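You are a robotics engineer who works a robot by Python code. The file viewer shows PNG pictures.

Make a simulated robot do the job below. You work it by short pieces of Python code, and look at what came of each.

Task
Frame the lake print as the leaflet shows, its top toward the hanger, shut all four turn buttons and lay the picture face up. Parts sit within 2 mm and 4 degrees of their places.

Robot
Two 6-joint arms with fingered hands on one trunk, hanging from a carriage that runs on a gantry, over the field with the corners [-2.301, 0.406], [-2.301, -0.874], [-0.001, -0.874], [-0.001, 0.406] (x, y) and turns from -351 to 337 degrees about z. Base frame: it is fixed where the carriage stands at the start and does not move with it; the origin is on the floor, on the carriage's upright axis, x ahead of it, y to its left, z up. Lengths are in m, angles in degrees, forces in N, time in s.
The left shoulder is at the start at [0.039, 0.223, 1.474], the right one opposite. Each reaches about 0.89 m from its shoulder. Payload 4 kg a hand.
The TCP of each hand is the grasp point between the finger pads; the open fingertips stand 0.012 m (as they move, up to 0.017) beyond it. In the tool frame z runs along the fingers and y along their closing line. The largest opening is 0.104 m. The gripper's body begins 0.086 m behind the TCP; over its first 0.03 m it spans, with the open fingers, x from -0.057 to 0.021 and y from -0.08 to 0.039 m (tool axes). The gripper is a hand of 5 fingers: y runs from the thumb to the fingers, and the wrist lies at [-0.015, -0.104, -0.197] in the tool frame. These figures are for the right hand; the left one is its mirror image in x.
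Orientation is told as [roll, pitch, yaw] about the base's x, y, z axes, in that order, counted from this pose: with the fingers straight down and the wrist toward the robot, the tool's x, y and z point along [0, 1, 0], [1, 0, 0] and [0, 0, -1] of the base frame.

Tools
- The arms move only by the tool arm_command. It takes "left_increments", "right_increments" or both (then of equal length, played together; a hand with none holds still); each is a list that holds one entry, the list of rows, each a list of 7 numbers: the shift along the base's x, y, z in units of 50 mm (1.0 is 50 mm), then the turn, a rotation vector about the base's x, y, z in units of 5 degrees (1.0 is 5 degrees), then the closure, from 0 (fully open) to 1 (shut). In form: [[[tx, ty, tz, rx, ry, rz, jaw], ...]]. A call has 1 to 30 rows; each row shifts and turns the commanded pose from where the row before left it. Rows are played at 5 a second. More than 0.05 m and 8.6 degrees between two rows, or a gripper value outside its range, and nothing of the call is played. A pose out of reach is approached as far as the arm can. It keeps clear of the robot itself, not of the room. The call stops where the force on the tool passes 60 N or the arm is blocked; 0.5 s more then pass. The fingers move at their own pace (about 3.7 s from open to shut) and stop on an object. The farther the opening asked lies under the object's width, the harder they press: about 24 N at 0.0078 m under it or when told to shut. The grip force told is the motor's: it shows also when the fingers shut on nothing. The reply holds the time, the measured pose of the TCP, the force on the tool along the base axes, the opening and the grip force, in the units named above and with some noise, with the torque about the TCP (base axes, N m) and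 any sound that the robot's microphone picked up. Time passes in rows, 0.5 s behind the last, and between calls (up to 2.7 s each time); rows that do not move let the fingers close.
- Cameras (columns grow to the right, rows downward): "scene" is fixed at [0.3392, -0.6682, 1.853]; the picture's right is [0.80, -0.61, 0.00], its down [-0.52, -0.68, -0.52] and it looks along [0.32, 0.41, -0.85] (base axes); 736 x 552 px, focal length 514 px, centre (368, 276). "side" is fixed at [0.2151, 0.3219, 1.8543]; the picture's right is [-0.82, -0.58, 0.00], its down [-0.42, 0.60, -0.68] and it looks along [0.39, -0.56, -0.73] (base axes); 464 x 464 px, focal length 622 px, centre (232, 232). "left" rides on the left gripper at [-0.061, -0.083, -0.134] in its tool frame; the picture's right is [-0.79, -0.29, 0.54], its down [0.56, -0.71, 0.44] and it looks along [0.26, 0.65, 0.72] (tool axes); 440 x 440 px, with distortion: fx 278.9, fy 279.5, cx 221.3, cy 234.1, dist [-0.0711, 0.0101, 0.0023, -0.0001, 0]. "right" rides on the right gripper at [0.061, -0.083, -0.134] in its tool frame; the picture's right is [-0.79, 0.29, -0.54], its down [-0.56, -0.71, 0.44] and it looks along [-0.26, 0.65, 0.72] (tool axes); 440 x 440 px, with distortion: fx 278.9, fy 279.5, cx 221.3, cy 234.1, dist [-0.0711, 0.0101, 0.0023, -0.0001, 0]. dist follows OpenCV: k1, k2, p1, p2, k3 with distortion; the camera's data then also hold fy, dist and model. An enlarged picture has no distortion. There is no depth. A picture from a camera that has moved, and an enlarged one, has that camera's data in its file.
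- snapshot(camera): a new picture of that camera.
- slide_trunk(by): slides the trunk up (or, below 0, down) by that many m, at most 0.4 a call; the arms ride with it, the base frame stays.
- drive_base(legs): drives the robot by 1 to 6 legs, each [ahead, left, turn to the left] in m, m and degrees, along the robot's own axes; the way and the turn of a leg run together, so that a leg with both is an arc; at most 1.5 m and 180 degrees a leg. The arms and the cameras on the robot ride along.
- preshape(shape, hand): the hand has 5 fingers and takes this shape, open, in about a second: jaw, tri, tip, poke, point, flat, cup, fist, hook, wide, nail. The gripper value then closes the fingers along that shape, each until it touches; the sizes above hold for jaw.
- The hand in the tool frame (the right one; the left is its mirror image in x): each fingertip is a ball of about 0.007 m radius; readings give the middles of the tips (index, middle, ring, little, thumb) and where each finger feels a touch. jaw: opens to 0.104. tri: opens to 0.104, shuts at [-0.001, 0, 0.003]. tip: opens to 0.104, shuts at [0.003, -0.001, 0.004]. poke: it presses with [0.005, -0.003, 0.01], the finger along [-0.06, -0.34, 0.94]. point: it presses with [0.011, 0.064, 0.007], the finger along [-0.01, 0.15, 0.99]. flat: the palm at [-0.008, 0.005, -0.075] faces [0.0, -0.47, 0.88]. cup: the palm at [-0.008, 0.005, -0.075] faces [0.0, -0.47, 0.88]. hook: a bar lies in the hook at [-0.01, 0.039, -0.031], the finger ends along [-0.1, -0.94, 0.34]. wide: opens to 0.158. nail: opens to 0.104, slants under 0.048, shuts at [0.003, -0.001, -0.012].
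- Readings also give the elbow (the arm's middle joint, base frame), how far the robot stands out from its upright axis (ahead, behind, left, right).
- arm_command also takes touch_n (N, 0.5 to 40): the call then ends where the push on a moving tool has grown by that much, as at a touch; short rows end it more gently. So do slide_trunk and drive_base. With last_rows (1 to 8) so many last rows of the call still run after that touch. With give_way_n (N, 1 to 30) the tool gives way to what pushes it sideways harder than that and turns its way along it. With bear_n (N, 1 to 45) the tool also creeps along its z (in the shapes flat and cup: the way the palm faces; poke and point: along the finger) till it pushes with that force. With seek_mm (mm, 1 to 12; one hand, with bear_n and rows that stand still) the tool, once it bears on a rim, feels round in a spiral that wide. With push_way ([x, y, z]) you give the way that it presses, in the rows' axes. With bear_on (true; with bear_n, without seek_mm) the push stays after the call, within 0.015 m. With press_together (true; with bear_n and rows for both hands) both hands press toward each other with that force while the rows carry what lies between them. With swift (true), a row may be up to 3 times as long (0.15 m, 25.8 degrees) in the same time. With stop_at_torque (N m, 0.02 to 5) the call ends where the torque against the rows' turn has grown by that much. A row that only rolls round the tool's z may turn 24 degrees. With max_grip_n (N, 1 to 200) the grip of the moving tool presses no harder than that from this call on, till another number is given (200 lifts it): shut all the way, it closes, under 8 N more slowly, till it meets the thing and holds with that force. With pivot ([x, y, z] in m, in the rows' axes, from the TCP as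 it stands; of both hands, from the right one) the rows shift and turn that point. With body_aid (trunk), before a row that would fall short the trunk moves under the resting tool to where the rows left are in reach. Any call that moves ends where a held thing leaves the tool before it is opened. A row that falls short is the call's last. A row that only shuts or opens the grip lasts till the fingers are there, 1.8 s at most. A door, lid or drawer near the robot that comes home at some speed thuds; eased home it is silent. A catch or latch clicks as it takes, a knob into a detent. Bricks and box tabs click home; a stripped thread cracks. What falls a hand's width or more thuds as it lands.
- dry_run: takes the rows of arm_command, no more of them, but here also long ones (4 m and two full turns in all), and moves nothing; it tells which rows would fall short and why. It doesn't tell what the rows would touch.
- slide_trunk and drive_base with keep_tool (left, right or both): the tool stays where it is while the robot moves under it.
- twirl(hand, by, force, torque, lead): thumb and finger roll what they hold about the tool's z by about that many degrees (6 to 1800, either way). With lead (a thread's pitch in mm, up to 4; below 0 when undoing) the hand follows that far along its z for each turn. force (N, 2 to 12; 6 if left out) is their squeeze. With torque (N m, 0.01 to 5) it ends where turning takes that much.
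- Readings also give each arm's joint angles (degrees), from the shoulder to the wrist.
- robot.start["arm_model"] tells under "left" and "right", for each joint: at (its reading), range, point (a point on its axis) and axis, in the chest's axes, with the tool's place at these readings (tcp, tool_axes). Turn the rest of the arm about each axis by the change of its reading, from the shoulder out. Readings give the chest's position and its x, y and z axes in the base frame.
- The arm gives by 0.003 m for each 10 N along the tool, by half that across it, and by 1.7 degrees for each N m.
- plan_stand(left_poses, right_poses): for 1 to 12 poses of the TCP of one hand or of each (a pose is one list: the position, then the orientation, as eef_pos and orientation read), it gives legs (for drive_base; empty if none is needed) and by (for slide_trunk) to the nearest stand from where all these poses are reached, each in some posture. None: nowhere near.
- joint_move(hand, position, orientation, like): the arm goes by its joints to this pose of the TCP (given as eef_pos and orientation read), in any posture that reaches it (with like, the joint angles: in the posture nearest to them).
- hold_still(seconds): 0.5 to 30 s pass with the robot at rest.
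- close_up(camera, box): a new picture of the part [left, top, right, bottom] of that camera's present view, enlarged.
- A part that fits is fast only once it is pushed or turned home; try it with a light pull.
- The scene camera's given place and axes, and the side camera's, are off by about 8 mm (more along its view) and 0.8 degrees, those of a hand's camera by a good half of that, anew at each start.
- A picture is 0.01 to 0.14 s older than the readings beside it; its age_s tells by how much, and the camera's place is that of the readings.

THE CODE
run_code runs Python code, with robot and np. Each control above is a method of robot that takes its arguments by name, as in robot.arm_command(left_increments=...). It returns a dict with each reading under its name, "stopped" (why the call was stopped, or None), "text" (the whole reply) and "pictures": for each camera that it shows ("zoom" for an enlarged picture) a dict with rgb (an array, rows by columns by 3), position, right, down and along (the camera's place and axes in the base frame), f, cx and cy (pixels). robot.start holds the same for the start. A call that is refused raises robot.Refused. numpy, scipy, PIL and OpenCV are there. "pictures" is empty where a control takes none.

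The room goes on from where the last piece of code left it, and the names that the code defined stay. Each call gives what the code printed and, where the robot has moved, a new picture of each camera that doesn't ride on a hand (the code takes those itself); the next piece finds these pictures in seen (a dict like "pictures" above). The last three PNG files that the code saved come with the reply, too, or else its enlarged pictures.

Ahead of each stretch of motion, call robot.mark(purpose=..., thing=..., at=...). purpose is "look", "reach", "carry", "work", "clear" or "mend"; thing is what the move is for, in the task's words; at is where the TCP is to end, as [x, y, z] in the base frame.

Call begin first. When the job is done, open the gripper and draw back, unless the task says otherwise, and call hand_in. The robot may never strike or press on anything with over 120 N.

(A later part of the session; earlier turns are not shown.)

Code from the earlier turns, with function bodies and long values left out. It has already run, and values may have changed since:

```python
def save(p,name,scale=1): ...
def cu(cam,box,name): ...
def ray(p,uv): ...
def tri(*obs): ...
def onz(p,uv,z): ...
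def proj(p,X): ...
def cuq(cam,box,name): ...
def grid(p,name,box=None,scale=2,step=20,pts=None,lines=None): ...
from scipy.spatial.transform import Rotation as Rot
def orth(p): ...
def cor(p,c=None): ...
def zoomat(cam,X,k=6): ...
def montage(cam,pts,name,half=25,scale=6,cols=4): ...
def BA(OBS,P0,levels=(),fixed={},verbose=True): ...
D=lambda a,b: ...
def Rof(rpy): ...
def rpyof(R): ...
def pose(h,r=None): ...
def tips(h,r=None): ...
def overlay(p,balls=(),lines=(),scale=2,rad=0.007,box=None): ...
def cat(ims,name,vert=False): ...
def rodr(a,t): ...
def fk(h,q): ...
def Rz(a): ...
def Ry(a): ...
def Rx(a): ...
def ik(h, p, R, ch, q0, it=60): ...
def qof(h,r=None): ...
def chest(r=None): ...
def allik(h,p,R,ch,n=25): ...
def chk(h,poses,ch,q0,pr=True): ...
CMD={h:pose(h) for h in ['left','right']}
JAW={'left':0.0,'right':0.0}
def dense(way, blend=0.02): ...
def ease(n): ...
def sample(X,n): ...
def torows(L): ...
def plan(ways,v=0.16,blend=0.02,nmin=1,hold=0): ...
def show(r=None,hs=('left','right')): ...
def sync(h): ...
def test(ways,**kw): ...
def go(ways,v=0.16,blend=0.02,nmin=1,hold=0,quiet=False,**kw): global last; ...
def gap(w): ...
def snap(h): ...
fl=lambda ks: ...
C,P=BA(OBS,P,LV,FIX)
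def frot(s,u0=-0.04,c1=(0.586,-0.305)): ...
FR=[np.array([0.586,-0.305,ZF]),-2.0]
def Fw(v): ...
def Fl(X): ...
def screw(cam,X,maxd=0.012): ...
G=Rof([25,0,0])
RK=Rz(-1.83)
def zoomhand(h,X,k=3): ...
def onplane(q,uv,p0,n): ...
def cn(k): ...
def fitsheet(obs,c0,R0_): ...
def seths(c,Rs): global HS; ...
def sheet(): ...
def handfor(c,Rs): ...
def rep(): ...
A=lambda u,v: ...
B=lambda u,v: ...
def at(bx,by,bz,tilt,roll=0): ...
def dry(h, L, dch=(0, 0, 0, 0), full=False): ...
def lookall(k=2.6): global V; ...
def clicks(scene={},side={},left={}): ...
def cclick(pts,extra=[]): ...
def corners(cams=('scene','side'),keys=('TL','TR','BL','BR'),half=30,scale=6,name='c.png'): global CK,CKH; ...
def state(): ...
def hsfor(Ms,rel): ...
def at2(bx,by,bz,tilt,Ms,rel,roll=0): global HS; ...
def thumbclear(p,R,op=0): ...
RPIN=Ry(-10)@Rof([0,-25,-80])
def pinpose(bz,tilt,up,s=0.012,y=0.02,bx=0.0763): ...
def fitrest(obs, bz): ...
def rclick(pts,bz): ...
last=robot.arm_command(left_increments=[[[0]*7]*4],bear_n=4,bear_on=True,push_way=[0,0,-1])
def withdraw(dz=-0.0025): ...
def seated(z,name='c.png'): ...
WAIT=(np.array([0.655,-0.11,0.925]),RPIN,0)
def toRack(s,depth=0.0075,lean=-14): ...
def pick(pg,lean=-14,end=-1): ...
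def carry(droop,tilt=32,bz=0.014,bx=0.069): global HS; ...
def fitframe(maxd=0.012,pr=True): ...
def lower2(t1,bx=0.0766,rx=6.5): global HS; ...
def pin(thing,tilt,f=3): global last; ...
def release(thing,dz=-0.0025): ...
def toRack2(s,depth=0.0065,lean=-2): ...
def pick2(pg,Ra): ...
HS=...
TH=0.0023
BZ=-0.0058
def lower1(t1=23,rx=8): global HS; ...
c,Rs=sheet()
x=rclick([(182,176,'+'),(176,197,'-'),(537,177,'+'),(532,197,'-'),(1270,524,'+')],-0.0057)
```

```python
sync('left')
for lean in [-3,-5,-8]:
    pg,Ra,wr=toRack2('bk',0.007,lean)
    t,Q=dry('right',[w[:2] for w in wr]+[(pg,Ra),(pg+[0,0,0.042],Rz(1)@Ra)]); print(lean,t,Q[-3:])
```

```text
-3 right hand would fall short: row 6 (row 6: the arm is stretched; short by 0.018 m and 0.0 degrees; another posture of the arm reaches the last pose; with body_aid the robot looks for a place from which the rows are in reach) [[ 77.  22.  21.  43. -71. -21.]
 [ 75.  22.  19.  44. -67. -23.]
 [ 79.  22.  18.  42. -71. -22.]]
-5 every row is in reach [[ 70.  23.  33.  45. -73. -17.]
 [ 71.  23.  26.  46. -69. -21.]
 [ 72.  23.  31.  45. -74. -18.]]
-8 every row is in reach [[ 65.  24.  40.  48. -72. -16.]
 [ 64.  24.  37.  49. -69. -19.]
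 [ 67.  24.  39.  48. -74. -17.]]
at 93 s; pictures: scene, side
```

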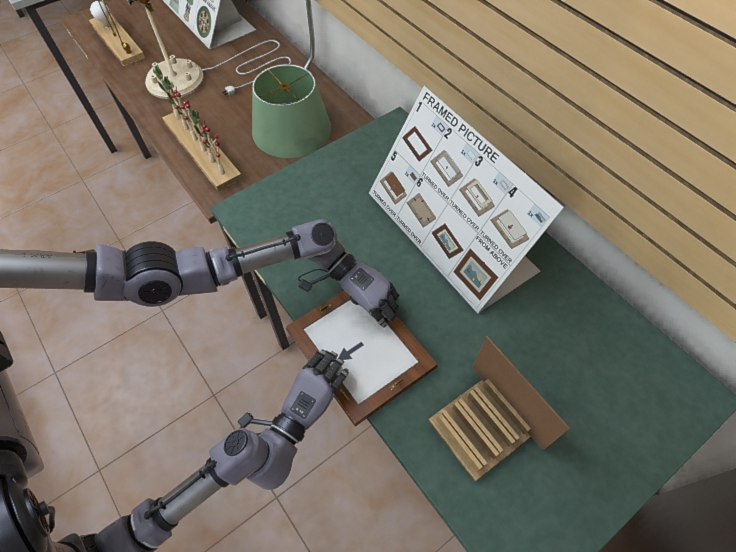

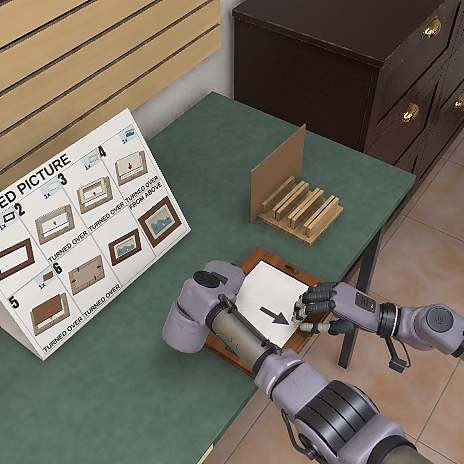

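```python
pg,Ra,wr=toRack2('bk',0.007,-7)
wr[1]=([0.59,-0.44,1.0],Ry(-32)@G,wr[1][2]); wr[2]=(wr[2][0],Rz(3)@Ry(-15)@G,wr[2][2])
W={'right':wr,'left':[(CMD['left'][0]+[-0.003,0.008,0.04],RPIN,0),WAIT]}
robot.mark(purpose='reach',thing='backing board',at=[float(v) for v in pg])
go(W,v=0.2,blend=0.012)
seated(BZ+TH,'b.png'); fitframe()
if np.linalg.norm(pose('right')[0]-CMD['right'][0])>0.002: sync('right')
if pick2(pg,Ra):
    robot.mark(purpose='carry',thing='backing board',at=[0.52,-0.304,0.894])
    go({'right':[(pg+[0,0,0.042],Rz(1)@Ra,1.0)]},v=0.08)
    HS=hsfor(np.array([-0.0657,-0.002,0]),[7,4,-0.5]); TH=0.003
    corners(half=60,scale=3)
```

```text
t 96.7 stopped: None chest [-0.0004, -0.1715, 1.2686] []
right [0.7377, -0.5837, 1.0361] [25.0, -7.2, 3.5] F [-0.8, -0.4, -0.2] M [0.0, 0.02, 0.04] gap 0.0177 grip 0.1 q [65.7, 23.7, 0.0, 39.7, 46.8, -72.7, -15.5] {}
left [0.6539, -0.1103, 0.9247] [11.1, -26.1, -84.8] F [-0.4, 0.3, 0.1] M [0.0, 0.0, -0.04] gap 0.0 grip 0.0 q [42.8, -1.7, 0.0, 65.8, 58.9, -84.8, -77.4] {}
frame [array([ 0.5857, -0.3038,  0.8657]), np.float64(-0.9644297524138377)] [('near', 'scene', [0.0, -0.0]), ('left', 'scene', [-0.1, 0.1]), ('left', 'side', [-0.0, -0.2]), ('far', 'scene', [0.3, 0.1]), ('right', 'scene', [-0.1, -0.0])]
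t 98.0 stopped: stopped in row 1 (right hand): the held thing left the tool; the commanded pose is now the measured one chest [-0.0002, -0.1716, 1.2686] []
right [0.7374, -0.5846, 1.0079] [24.9, -7.3, 3.4] F [-0.5, -0.5, -0.1] M [-0.01, 0.02, -0.02] gap 0.0118 grip 0.0 q [65.5, 23.4, 0.0, 35.2, 47.7, -69.2, -18.9] {'right_mean force': [0.02, -0.28, -0.1]}
at 98 s; pictures: scene, side, b.png
```

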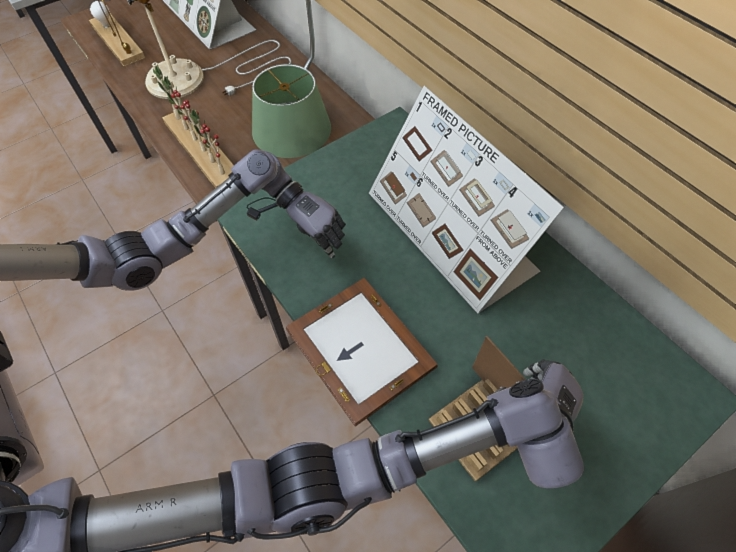

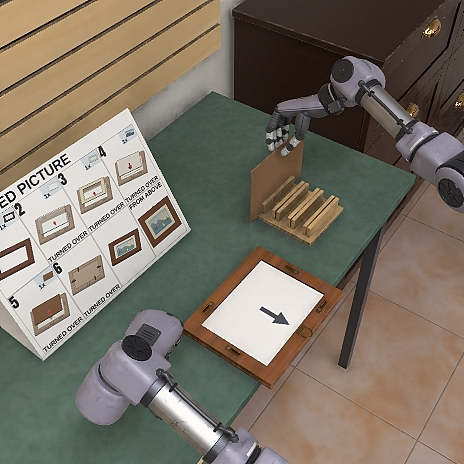

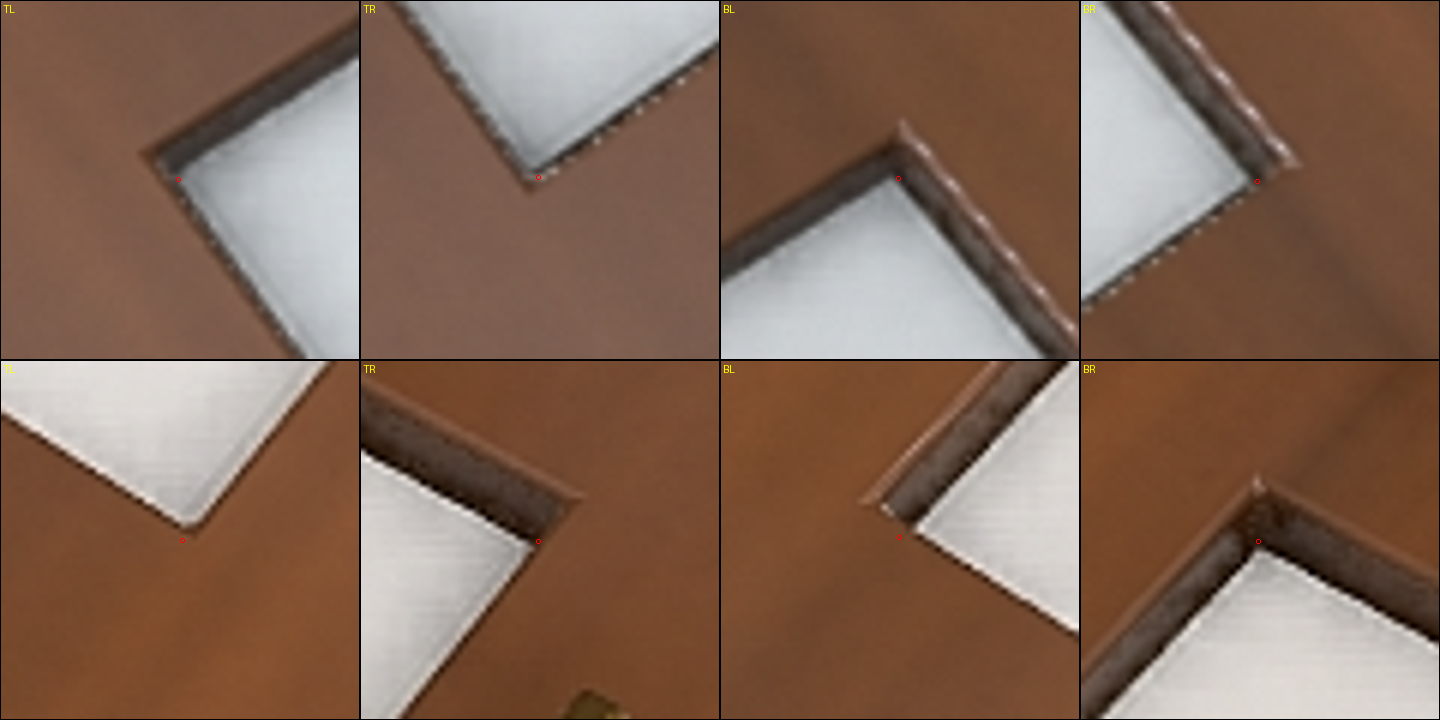

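```python
print(last['text'])
tR=tips('right'); X=pose('right')[0]
cat([overlay(zoomat('side',X-[0,0,0.04],3.5),tR,lines=[[P['bk_L'],P['bk_R']]],scale=1.9),overlay(zoomhand('left',X,4),tR)],'a.png')
```

```text
t: 98.0
left_eef_pos: [0.6537, -0.1115, 0.925]
left_orientation: [11.1, -26.1, -84.8]
left_contact_force: [-0.1, -0.2, -0.8]
left_mean force: [-0.3, 0.01, 0.11]
left_moment: [-0.01, 0.0, 0.0]
left_finger_gap: 0.0
left_grip_force: 0.0
left_shape: poke
left_fingertips: [[-0.0056, -0.0004, 0.0031], [0.01, -0.0039, -0.0471], [0.0256, -0.0071, -0.0549], [0.0421, -0.0099, -0.0614], [-0.0062, -0.0024, -0.0412]]
left_joint angles: [42.8, -1.8, 0.0, 65.7, 58.8, -84.8, -77.4]
left_elbow: [0.2938, 0.0387, 1.0358]
right_eef_pos: [0.7374, -0.5846, 1.0079]
right_orientation: [24.9, -7.3, 3.4]
right_contact_force: [-0.5, -0.5, -0.1]
right_mean force: [0.02, -0.28, -0.1]
right_moment: [-0.01, 0.02, -0.02]
right_finger_gap: 0.0118
right_grip_force: 0.0
right_shape: jaw
right_fingertips: [[0.0064, 0.0122, 0.0041], [-0.0102, 0.011, 0.004], [-0.0274, 0.0099, -0.0006], [-0.0456, 0.0122, -0.0119], [-0.0005, -0.0098, 0.0018]]
right_joint angles: [65.5, 23.4, 0.0, 35.2, 47.7, -69.2, -18.9]
right_elbow: [0.3368, -0.5305, 1.1662]
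right joints allow a turn about the tool's z of: [70.0, 0.0]
trunk travel left (down, up): [-0.443, 0.357]
robot x, y, heading: [-0.0026, -0.1706, -0.1]
stands out: [0.79, 0.094, 0.287, 0.573]
chest position: [-0.0002, -0.1716, 1.2686]
chest axes: [[1.0, -0.0004, 0.0], [0.0004, 1.0, 0.0], [0.0, 0.0, 1.0]]
stopped in row 1 (right hand): the held thing left the tool; the commanded pose is now the measured one
at 99 s; pictures: a.png
```

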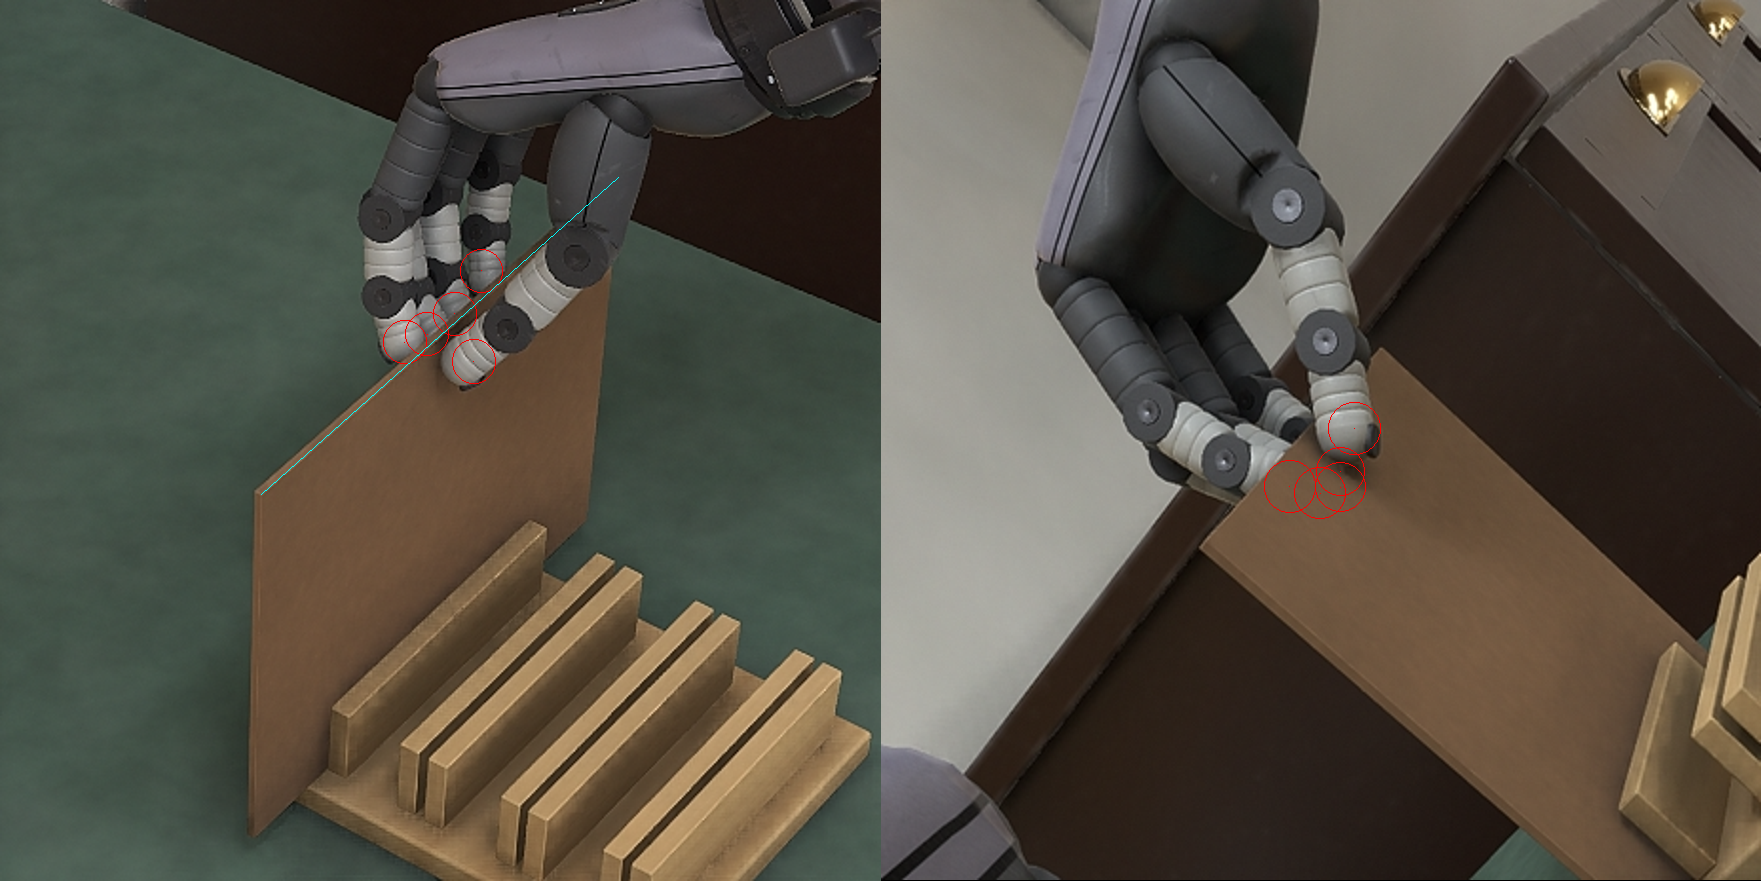

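```python
last=robot.arm_command(right_increments=[[[0,0,0,0,0,0,1]]*3],max_grip_n=18); show(hs=['right']); JAW['right']=1.0
if last['right_grip_force']>10 and last.get('right_touch') and last['right_touch'][4] is not None:
    sync('right')
    robot.mark(purpose='carry',thing='backing board',at=[0.52,-0.304,0.894])
    go({'right':[(pg+[0,0,0.042],Rz(1)@Ra,1.0)]},v=0.08)
    HS=hsfor(np.array([-0.0657,-0.002,0]),[7,4,-0.5]); TH=0.003
    corners(half=60,scale=3)
```

```text
t 99.7 stopped: None chest [-0.0002, -0.1716, 1.2686] []
right [0.7374, -0.5846, 1.0076] [24.9, -7.3, 3.4] F [-0.6, -0.4, 0.4] M [0.02, -0.03, 0.0] gap 0.0016 grip 17.8 q [65.5, 23.4, 0.0, 35.2, 47.7, -69.2, -18.9] {'right_mean force': [-0.11, 0.16, 0.22], 'right_touch': [[0.0071, 0.0014, 0.0028], [-0.0092, -0.0011, 0.0012], [-0.0253, -0.0032, 0.0003], None, [-0.0008, -0.0021, 0.0015]]}
OFF right [ 0.0021 -0.0015 -0.0016]
t 100.8 stopped: None chest [0.0001, -0.1717, 1.2686] []
right [0.7402, -0.5863, 1.0473] [25.2, -7.0, 4.5] F [-0.1, 0.0, -1.6] M [-0.05, 0.02, 0.0] gap 0.0012 grip 18.4 q [69.8, 23.7, 0.0, 34.5, 46.7, -73.2, -17.9] {'right_touch': [[0.006, 0.0021, 0.0027], [-0.0083, -0.0018, 0.0032], [-0.0254, -0.003, -0.0003], None, [-0.0017, -0.0034, 0.002]]}
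at 101 s; pictures: scene, side, c.png
```

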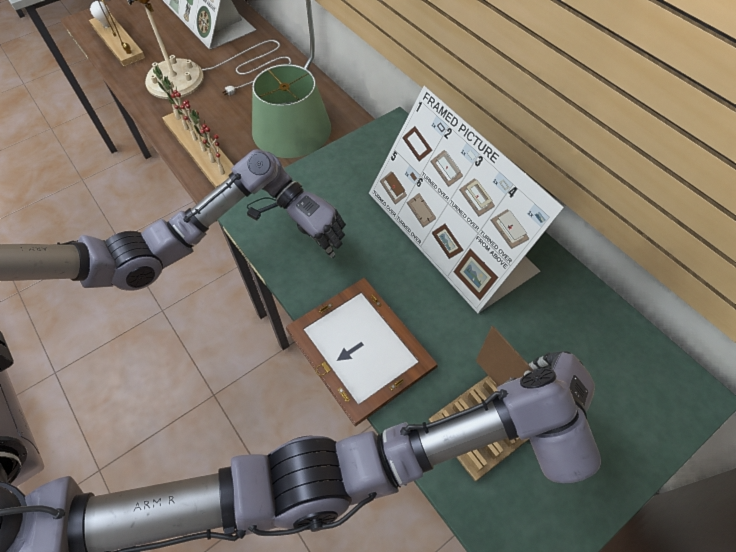

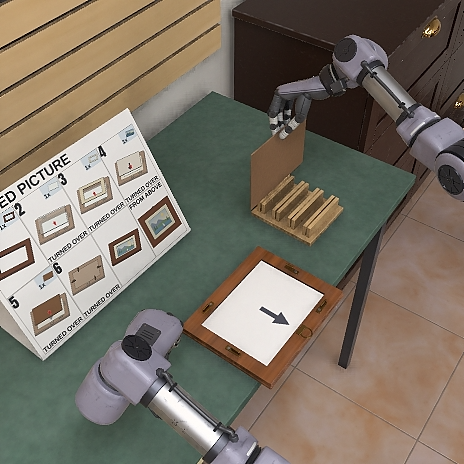

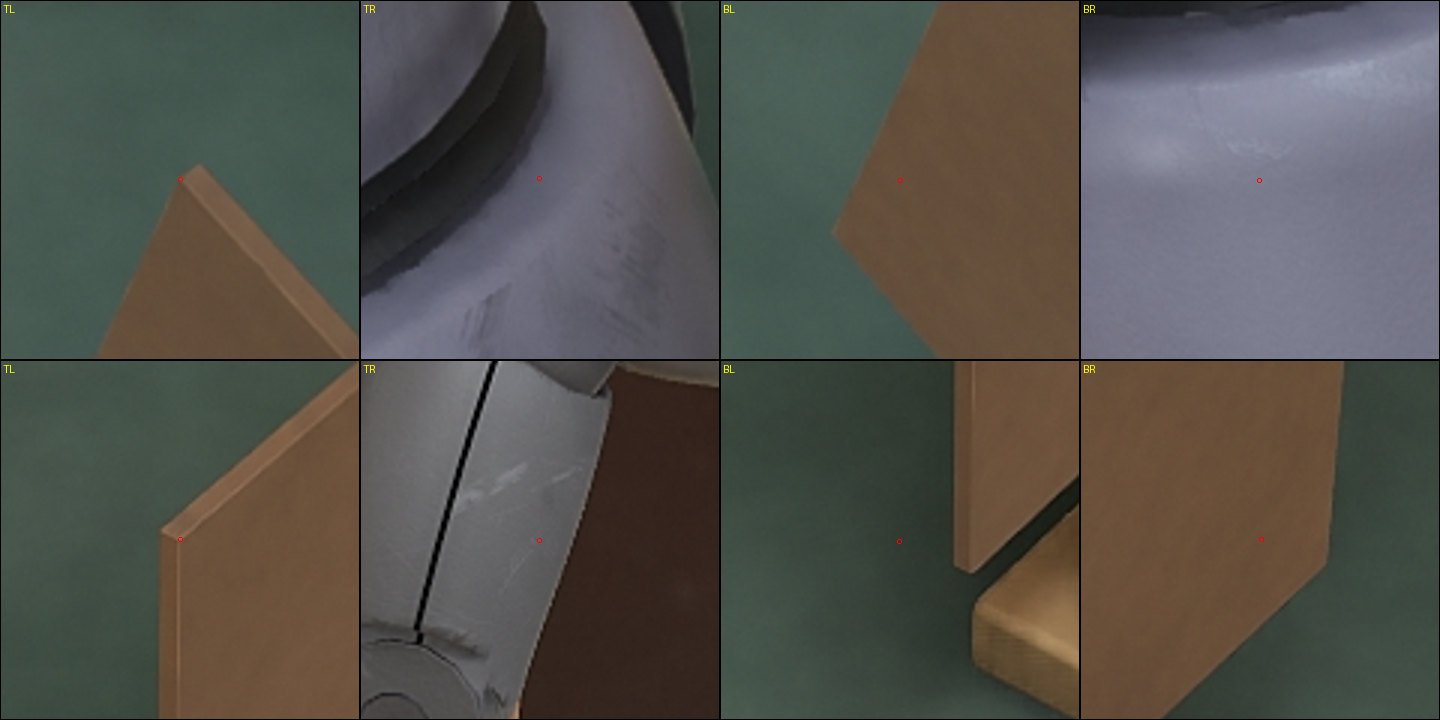

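```python
cclick([(200,163,'+'),(181,177,'-'),(831,232,'-'),(160,530,'+'),(180,541,'-'),(953,565,'+'),(972,574,'-'),(1327,563,'-')])
Ms,rel=state(); rr=lambda t:rel+[0,17*np.cos(np.radians(t)),0]
c0,_=sheet()
W={'right':[(*handfor(c0+[-0.02,0.1,0.005],RK@Ry(87)),1.0),(*at2(0.098,-0.04,0.036,76,Ms,rr(76)),1.0),(*at2(0.071,0,0.016,56,Ms,rr(56)),1.0)]}
Ls,rows=plan(W,v=0.18,blend=0.015); t,Q=dry('right',[l[:2] for l in Ls['right'][1:]]+[at2(0.072,0,-0.003,56,Ms,rr(56)),at2(0.072,0,-0.003,45,Ms,rel)]); print(t,Q[:,1])
if t.startswith('every'):
    go(W,v=0.18,blend=0.015); HS=hsfor(Ms,rr(56)); corners(half=60,scale=3)
```

```text
res mm [ 0.1 -0.1 -0.3  0.1  0.1  0.2 -0.1 -0.1  0.1 -0.2 -0.2  0.1 -0.1  0.2  0.  -0.1]
TL [ 0.7438 -0.4835  1.0554] in frame (underside) mm [ 159.7 -177.   189.7]
TR [ 0.7361 -0.6866  1.0559] in frame (underside) mm [ 155.4 -380.2  190.2]
BL [ 0.7415 -0.4838  0.9031] in frame (underside) mm [ 157.3 -177.3   37.3]
BR [ 0.7338 -0.6868  0.9036] in frame (underside) mm [ 153.  -380.5   37.8]
roll,tilt,yaw [-0.14 90.89 -1.21] TCP in sheet [-0.0694  0.0001 -0.0018]
rel to nominal [ 6.8  7.9 -0.5]
every row is in reach [24. 23. 21. 19. 17. 14. 11.  7.  3. -1. -3. -5. -6. -7. -8. -7. -7.]
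t 104.2 stopped: None chest [-0.0003, -0.1717, 1.2686] []
right [0.5758, -0.3031, 1.0024] [18.1, -51.1, 9.7] F [0.3, -0.4, -0.5] M [-0.03, 0.06, 0.03] gap 0.0011 grip 17.6 q [3.2, -7.8, 0.0, 119.9, 35.4, -42.8, -25.0] {'right_touch': [[0.0063, 0.0017, 0.0027], [-0.0085, -0.0008, 0.0017], [-0.0251, -0.0042, -0.0013], None, [-0.001, -0.0038, 0.0033]]}
at 104 s; pictures: scene, side, c.png
```

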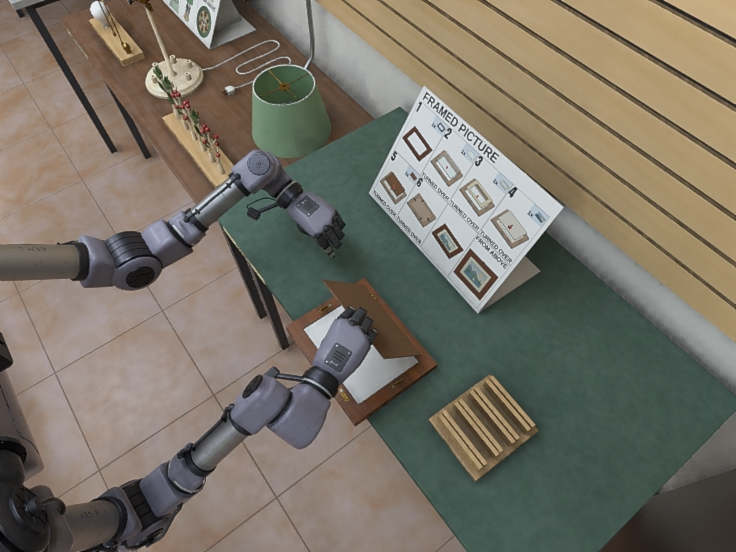

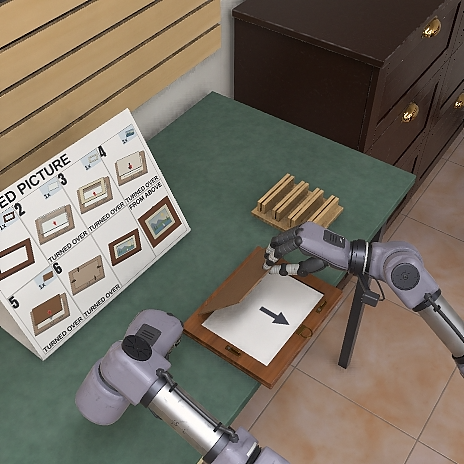

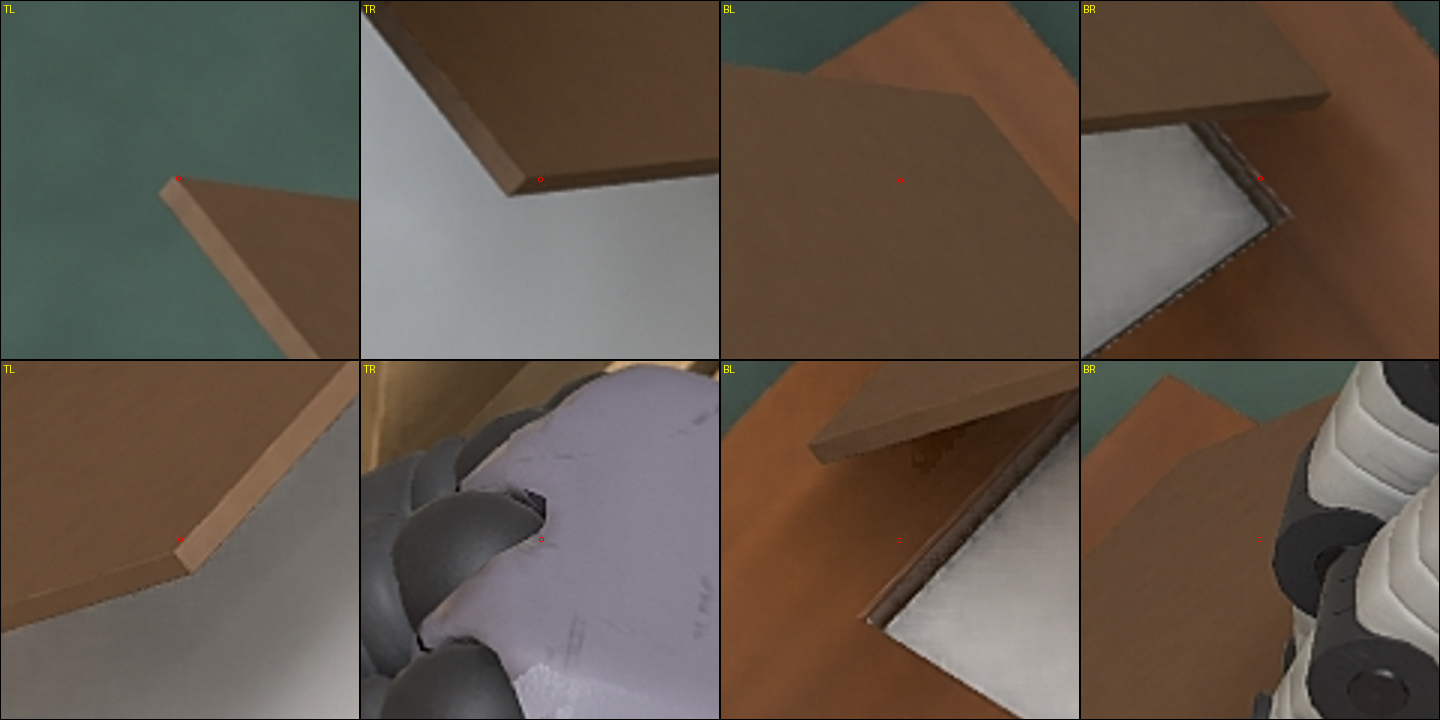

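```python
cclick([(175,176,'+'),(158,193,'-'),(526,178,'+'),(510,198,'-'),(971,96,'+'),(1331,93,'+'),(1319,110,'-'),(173,551,'+'),(190,574,'-'),(808,445,'+'),(822,465,'-'),(1181,456,'+')])
c,Rs=sheet(); t0=Rot.from_matrix(Rz(-FR[1])@Rs).as_euler('yxz',degrees=True)[0]
W={'right':[(*at(0.071,0,0.004,t0-1),1.0)]}
t,Q=dry('right',[W['right'][0][:2]]); print(t)
if t.startswith('every'): go(W,v=0.06); corners()
```

```text
res mm [-0.1 -0.3 -0.1 -0.   0.1 -0.  -0.2  0.   0.2 -0.1  0.5  0.1 -0.1  0.2 -0.  -0.1  0.3  0.  -0.2  0.1  0.2  0.3 -0.  -0. ]
TL [ 0.5733 -0.2008  1.0075] in frame (underside) mm [-15.2 102.7 140.8]
TR [ 0.5691 -0.404   1.0074] in frame (underside) mm [ -16.1 -100.5  140.7]
BL [ 0.67   -0.2028  0.8897] in frame (underside) mm [ 81.5 102.4  23.1]
BR [ 0.6657 -0.4059  0.8896] in frame (underside) mm [  80.6 -100.8   22.9]
roll,tilt,yaw [ 0.04 50.61 -0.25] TCP in sheet [-0.0697 -0.001  -0.0011]
rel to nominal [ 7. 12. -1.]
every row is in reach
t 105.3 stopped: None chest [-0.0002, -0.1716, 1.2686] []
right [0.5633, -0.3034, 0.9808] [17.4, -52.0, 10.6] F [-0.2, -0.3, -0.9] M [0.01, 0.03, -0.01] gap 0.0011 grip 17.9 q [-0.2, -6.4, 0.0, 119.7, 40.4, -39.5, -29.6] {'right_touch': [[0.0073, 0.0025, 0.0033], [-0.0087, -0.0009, 0.0026], [-0.025, -0.0041, -0.0012], None, [-0.0008, -0.0027, 0.0029]]}
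at 105 s; pictures: scene, side, c.png
```

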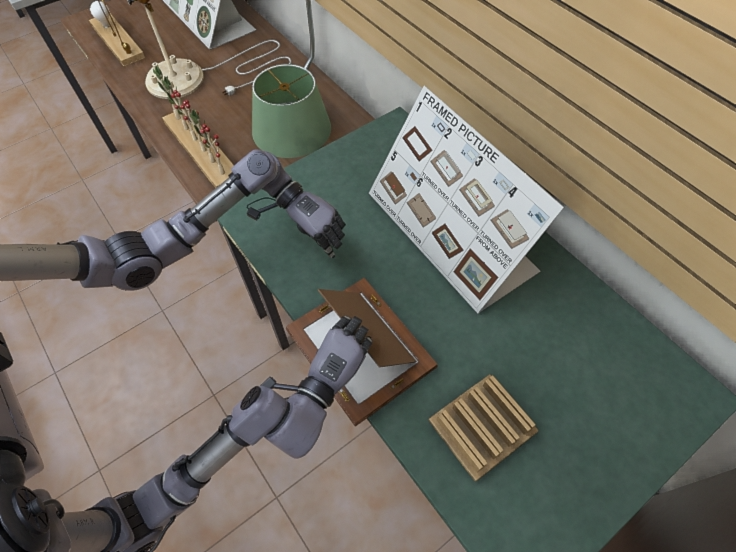

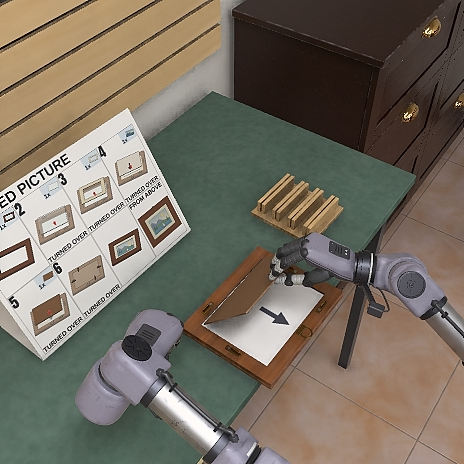

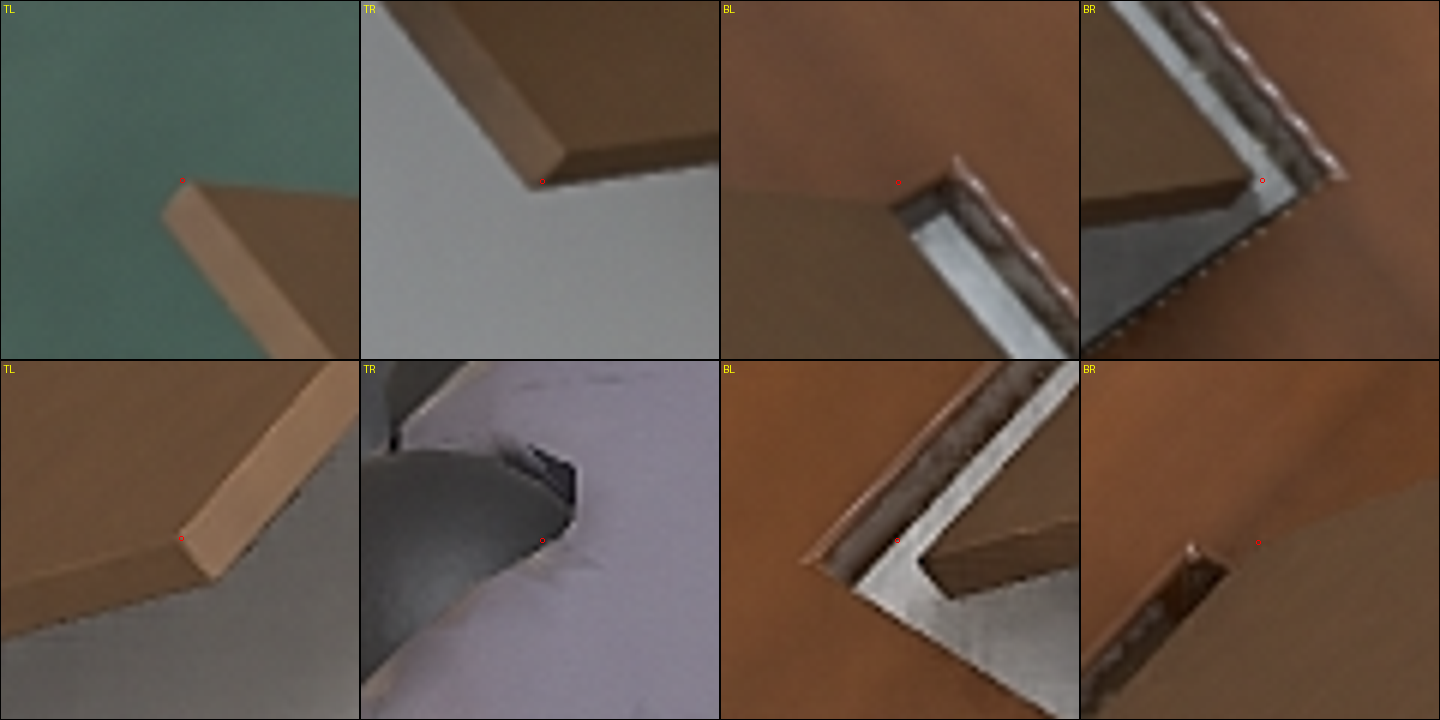

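```python
cclick([(193,179,'+'),(158,213,'-'),(566,151,'+'),(533,192,'-'),(888,206,'+'),(1254,175,'+'),(1230,209,'-'),(180,535,'+'),(213,581,'-'),(917,560,'+'),(948,600,'-'),(1263,539,'+')])
BZ=-0.0036
lower1(21,rx=7); fitframe(); corners()
```

```text
res mm [-0.3 -0.3 -0.1  0.   0.   0.1 -0.2  0.  -0.2 -0.3  0.6  0.3  0.1  0.4 -0.3 -0.1  0.  -0.  -0.1  0.1  0.2  0.2 -0.2 -0. ]
TL [ 0.56   -0.2017  0.986 ] in frame (underside) mm [-28.5 101.6 119.3]
TR [ 0.5577 -0.4049  0.9873] in frame (underside) mm [ -27.4 -101.6  120.6]
BL [ 0.6572 -0.2035  0.8687] in frame (underside) mm [ 68.7 101.5   2. ]
BR [ 0.655  -0.4067  0.8699] in frame (underside) mm [  69.9 -101.7    3.2]
roll,tilt,yaw [-0.35 50.35  0.33] TCP in sheet [-0.0696 -0.001  -0.0008]
rel to nominal [ 6.5 12.8 -0.9]
t 108.9 stopped: None chest [-0.0003, -0.1715, 1.2686] []
right [0.5248, -0.3033, 0.9146] [10.2, -65.0, 16.2] F [-0.3, 0.7, 0.5] M [-0.08, -0.04, 0.01] gap 0.0005 grip 18.0 q [-10.0, 4.5, 0.0, 112.4, 96.8, -22.3, -83.0] {'right_touch': [[0.0053, 0.0002, 0.0048], [-0.0105, -0.0012, 0.0029], [-0.0259, -0.0027, 0.0009], None, [-0.0009, -0.0044, 0.0021]]}
frame [array([ 0.5858, -0.3036,  0.8657]), np.float64(-0.9764888910819931)] [('left', 'scene', [-0.1, -0.3]), ('left', 'side', [0.1, -0.0]), ('far', 'scene', [0.0, 0.1]), ('right', 'scene', [-0.0, 0.2])]
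at 109 s; pictures: scene, side, c.png
```

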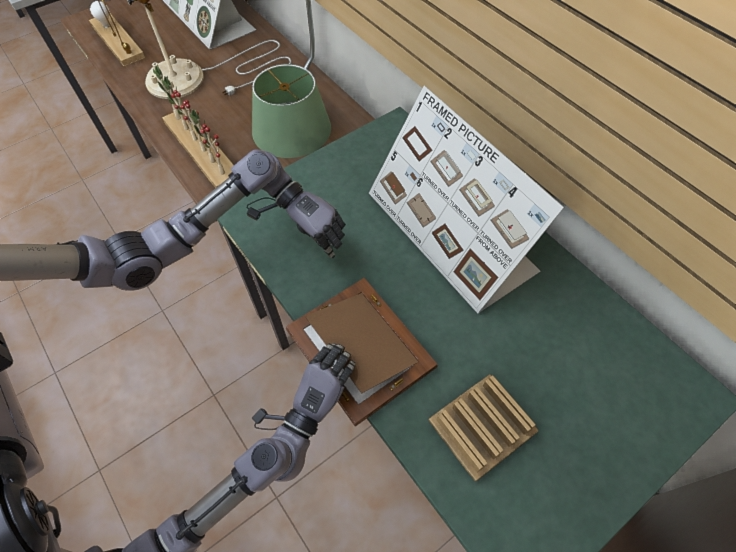

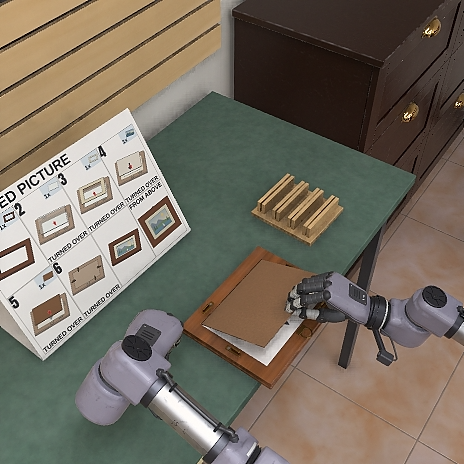

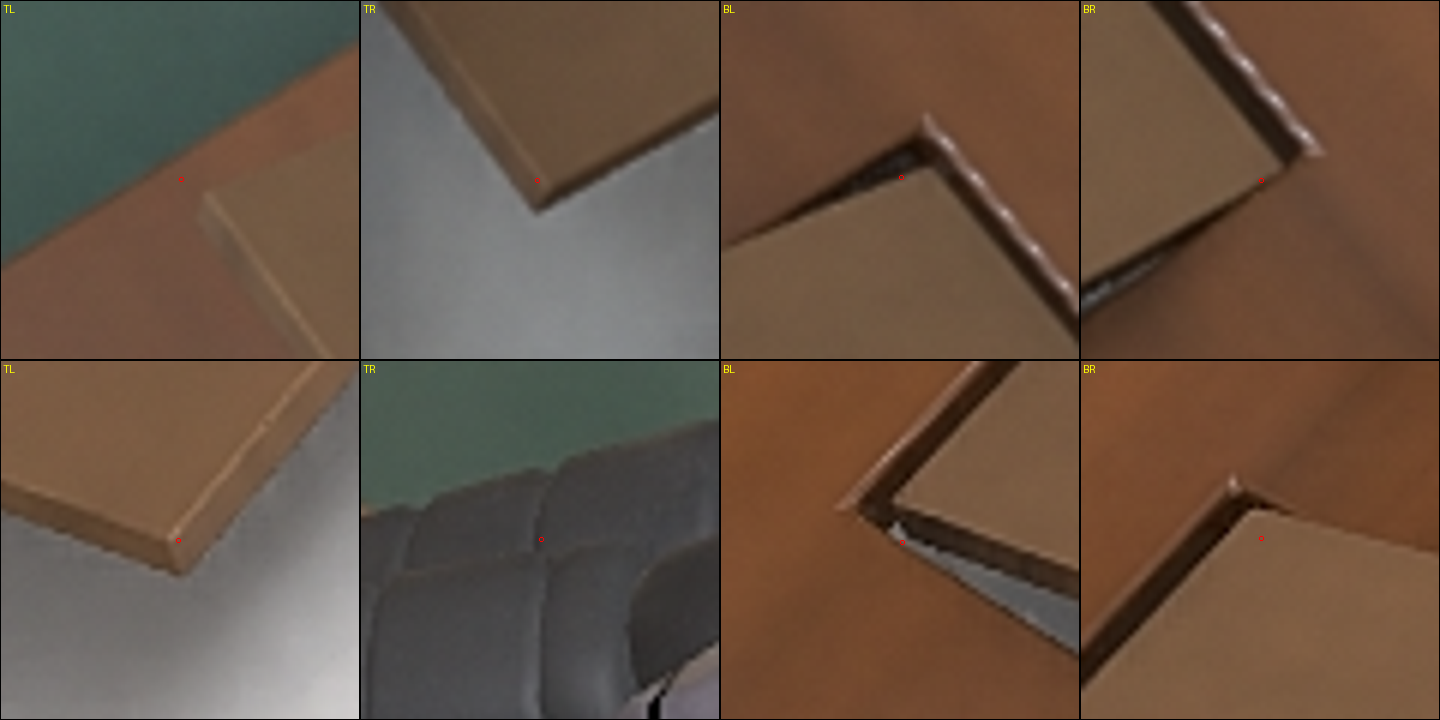

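```python
cclick([(208,195,'+'),(193,222,'-'),(549,189,'+'),(539,217,'-'),(933,164,'+'),(1286,166,'+'),(170,541,'+'),(184,579,'-'),(892,501,'+'),(1250,506,'+')])
c,Rs=sheet()
if all(Fl(c+Rs@cn(k))[2]<-0.0025 for k in ['BL-','BR-']):
    lower2(11.3,bx=0.0765,rx=7); fitframe(); corners()
```

```text
res mm [-0.4 -0.3 -0.  -0.   0.2  0.1 -0.1  0.1 -0.   0.1  0.4  0.2 -0.  -0.1  0.1  0.1 -0.3  0.2  0.  -0.1]
TL [ 0.52   -0.2017  0.9154] in frame (underside) mm [-68.1 100.8  48.2]
TR [ 0.5162 -0.4048  0.9156] in frame (underside) mm [ -68.3 -102.4   48.4]
BL [ 0.6631 -0.2043  0.8632] in frame (underside) mm [ 75.1 100.5  -4. ]
BR [ 0.6594 -0.4075  0.8634] in frame (underside) mm [  74.9 -102.7   -3.8]
roll,tilt,yaw [-0.05 20.03 -0.07] TCP in sheet [-0.0709 -0.0004  0.0028]
rel to nominal [ 7.  -4.  -1.5]
[[-69.1, -0.7, 12.8], [-89.4, -8.2, 8.0], [-120.2, -22.8, 11.1], [-142.9, -34.7, 13.8]]
t 111.0 stopped: None chest [-0.0001, -0.1716, 1.2686] []
right [0.5207, -0.3032, 0.896] [10.4, -64.1, 15.8] F [-0.2, -0.8, 0.7] M [-0.1, -0.13, 0.04] gap 0.0001 grip 17.8 q [-10.6, 5.3, 0.0, 109.8, 103.1, -22.3, -89.1] {'right_touch': [[0.0066, -0.0004, 0.0032], [-0.0098, -0.0007, 0.0035], [-0.0263, -0.0022, 0.002], None, [0.0002, -0.0044, 0.0007]]}
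left [0.6542, -0.2903, 0.8868] [11.1, -26.1, -84.8] F [-0.5, -0.5, -0.4] M [0.02, -0.03, 0.01] gap 0.0 grip 0.1 q [49.3, -19.2, 0.0, 42.9, 46.9, -66.2, -83.7] {}
[63.4698 12.473  17.1912]
frame [array([ 0.5858, -0.3036,  0.8657]), np.float64(-0.9625596081266657)] [('left', 'scene', [-0.0, -0.1]), ('right', 'scene', [0.0, 0.1])]
at 111 s; pictures: scene, side, c.png
```

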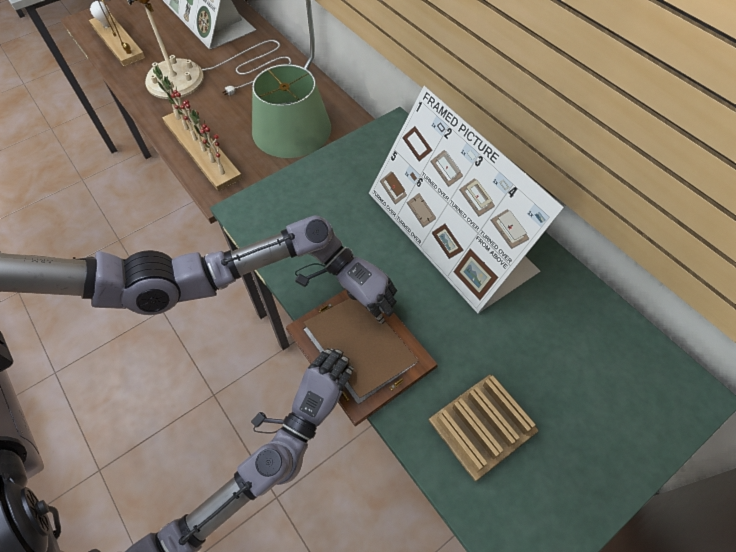

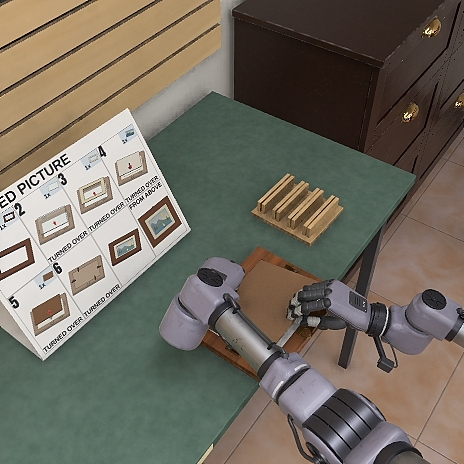

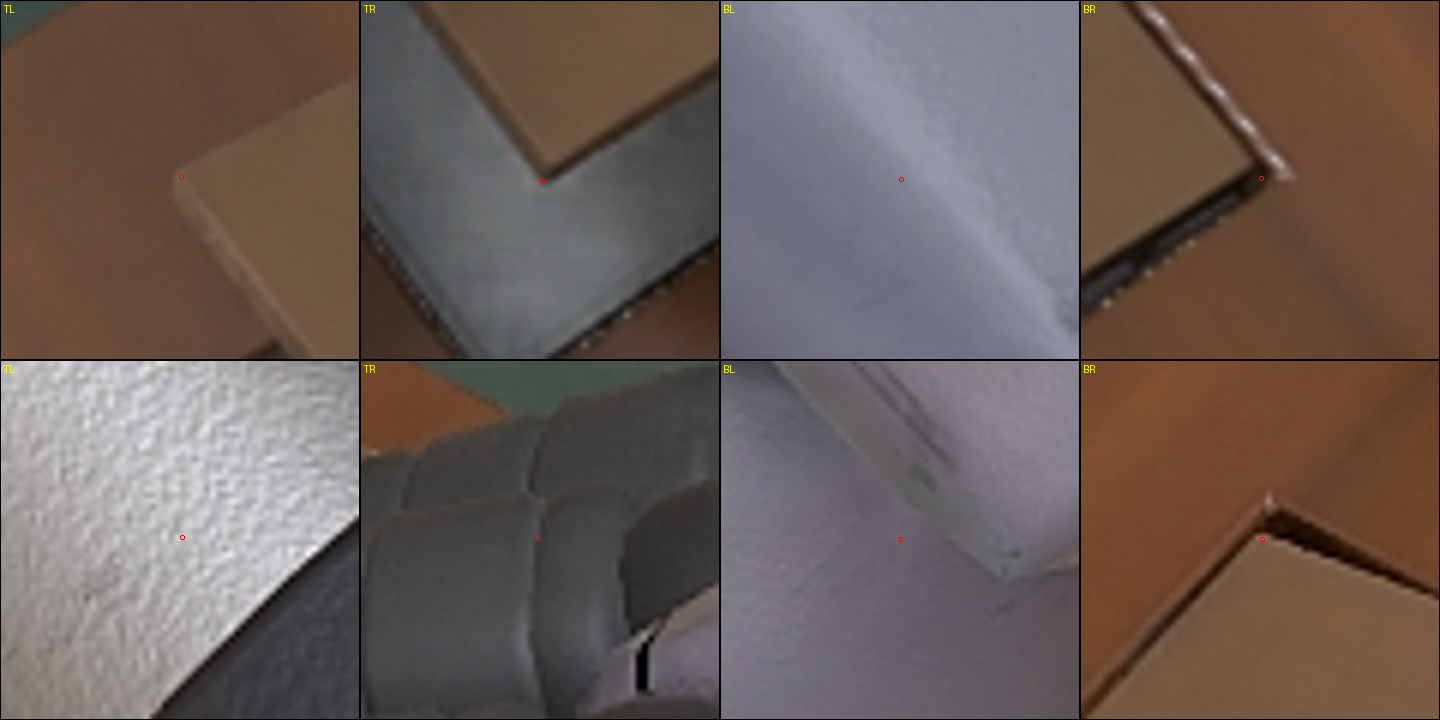

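```python
x=rclick([(178,172,'+'),(169,197,'-'),(549,165,'+'),(543,189,'-'),(1256,161,'+'),(1259,529,'+')],-0.0036)
if x[0]-1.8*abs(x[3])>75.45 and abs(x[1])<1.0 and abs(x[1]-2.65*x[3])<0.95:
    if pin('backing board',x[2],4): release('backing board',dz=-0.005)
```

```text
res [-0.4 -0.2 -0.  -0.   0.   0.1 -0.1  0.1  0.3  0.  -0.1 -0.2] x [75.92  0.45 11.6   0.24]
TL [ 0.514  -0.201   0.8943] in frame (underside) mm [-73.8 101.4  27.1]
TR [ 0.5115 -0.4042  0.8943] in frame (underside) mm [ -72.9 -101.8   27.1]
BL [ 0.6633 -0.2029  0.8636] in frame (underside) mm [ 75.5 102.   -3.6]
BR [ 0.6607 -0.406   0.8636] in frame (underside) mm [  76.3 -101.2   -3.6]
roll,tilt,yaw [ 0.   11.6   0.24] TCP in sheet [-0.0703 -0.0002  0.0029]
rel to nominal [  6.9 -13.7  -1.4]
t 113.1 stopped: None chest [-0.0, -0.1716, 1.2686] []
left [0.6563, -0.2989, 0.8776] [10.7, -26.5, -84.6] F [-1.0, -0.1, 3.7] M [-0.05, 0.05, -0.02] gap 0.0 grip 0.1 q [52.2, -19.0, 0.0, 35.7, 49.7, -62.9, -87.0] {'left_mean force': [-0.28, -0.03, 2.15], 'left_touch': [[-0.0089, 0.0023, 0.0108], None, None, None, None]}
right [0.5209, -0.3031, 0.8961] [10.4, -64.1, 15.9] F [1.1, 0.0, -1.0] M [-0.09, -0.12, 0.02] gap 0.0 grip 18.1 q [-10.5, 5.3, 0.0, 109.8, 103.1, -22.3, -89.1] {'right_mean force': [0.01, 0.14, 0.33], 'right_touch': [[0.0056, 0.0008, 0.0035], [-0.0102, -0.0006, 0.0039], [-0.0254, -0.0021, 0.0007], None, [0.0006, -0.0043, 0.0012]]}
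pin at [64.5497 -2.3323  1.9173]
t 114.2 stopped: None chest [-0.0, -0.1716, 1.2685] []
right [0.5228, -0.3018, 0.9004] [10.9, -64.0, 15.4] F [0.8, 0.9, -1.2] M [-0.02, 0.02, -0.05] gap 0.0136 grip 0.0 q [-10.4, 4.6, 0.0, 110.4, 100.3, -22.3, -86.6] {'right_touch': [None, None, None, None, [0.0001, -0.0101, 0.0011]]}
[[-67.3, -0.1, 13.2], [-87.4, -7.5, 8.8], [-117.7, -21.9, 13.0], [-139.9, -33.5, 16.8]]
OFF right [ 0.002   0.0007 -0.0016]
t 116.3 stopped: None chest [-0.0, -0.1716, 1.2686] []
right [0.501, -0.3012, 0.8927] [14.6, -56.3, 12.0] F [-0.1, -0.6, -0.1] M [-0.01, 0.03, 0.02] gap 0.0117 grip 0.1 q [-14.1, -1.6, 0.0, 117.2, 70.1, -25.8, -59.9] {}
t 116.3 stopped: None chest [-0.0, -0.1716, 1.2686] []
left [0.6565, -0.2974, 0.8755] [10.6, -26.5, -84.6] F [-0.7, -0.5, 3.7] M [-0.01, -0.01, 0.03] gap 0.0 grip 0.0 q [52.5, -18.9, 0.0, 34.7, 50.0, -62.5, -87.5] {'left_touch': [[-0.0078, -0.0013, 0.0091], None, None, None, None]}
frame [array([ 0.5858, -0.3037,  0.8657]), np.float64(-0.9652915957389915)] [('left', 'scene', [-0.0, -0.2]), ('right', 'scene', [-0.0, 0.1]), ('right', 'side', [0.0, 0.1])]
at 116 s; pictures: scene, side, a.png, c.png
```

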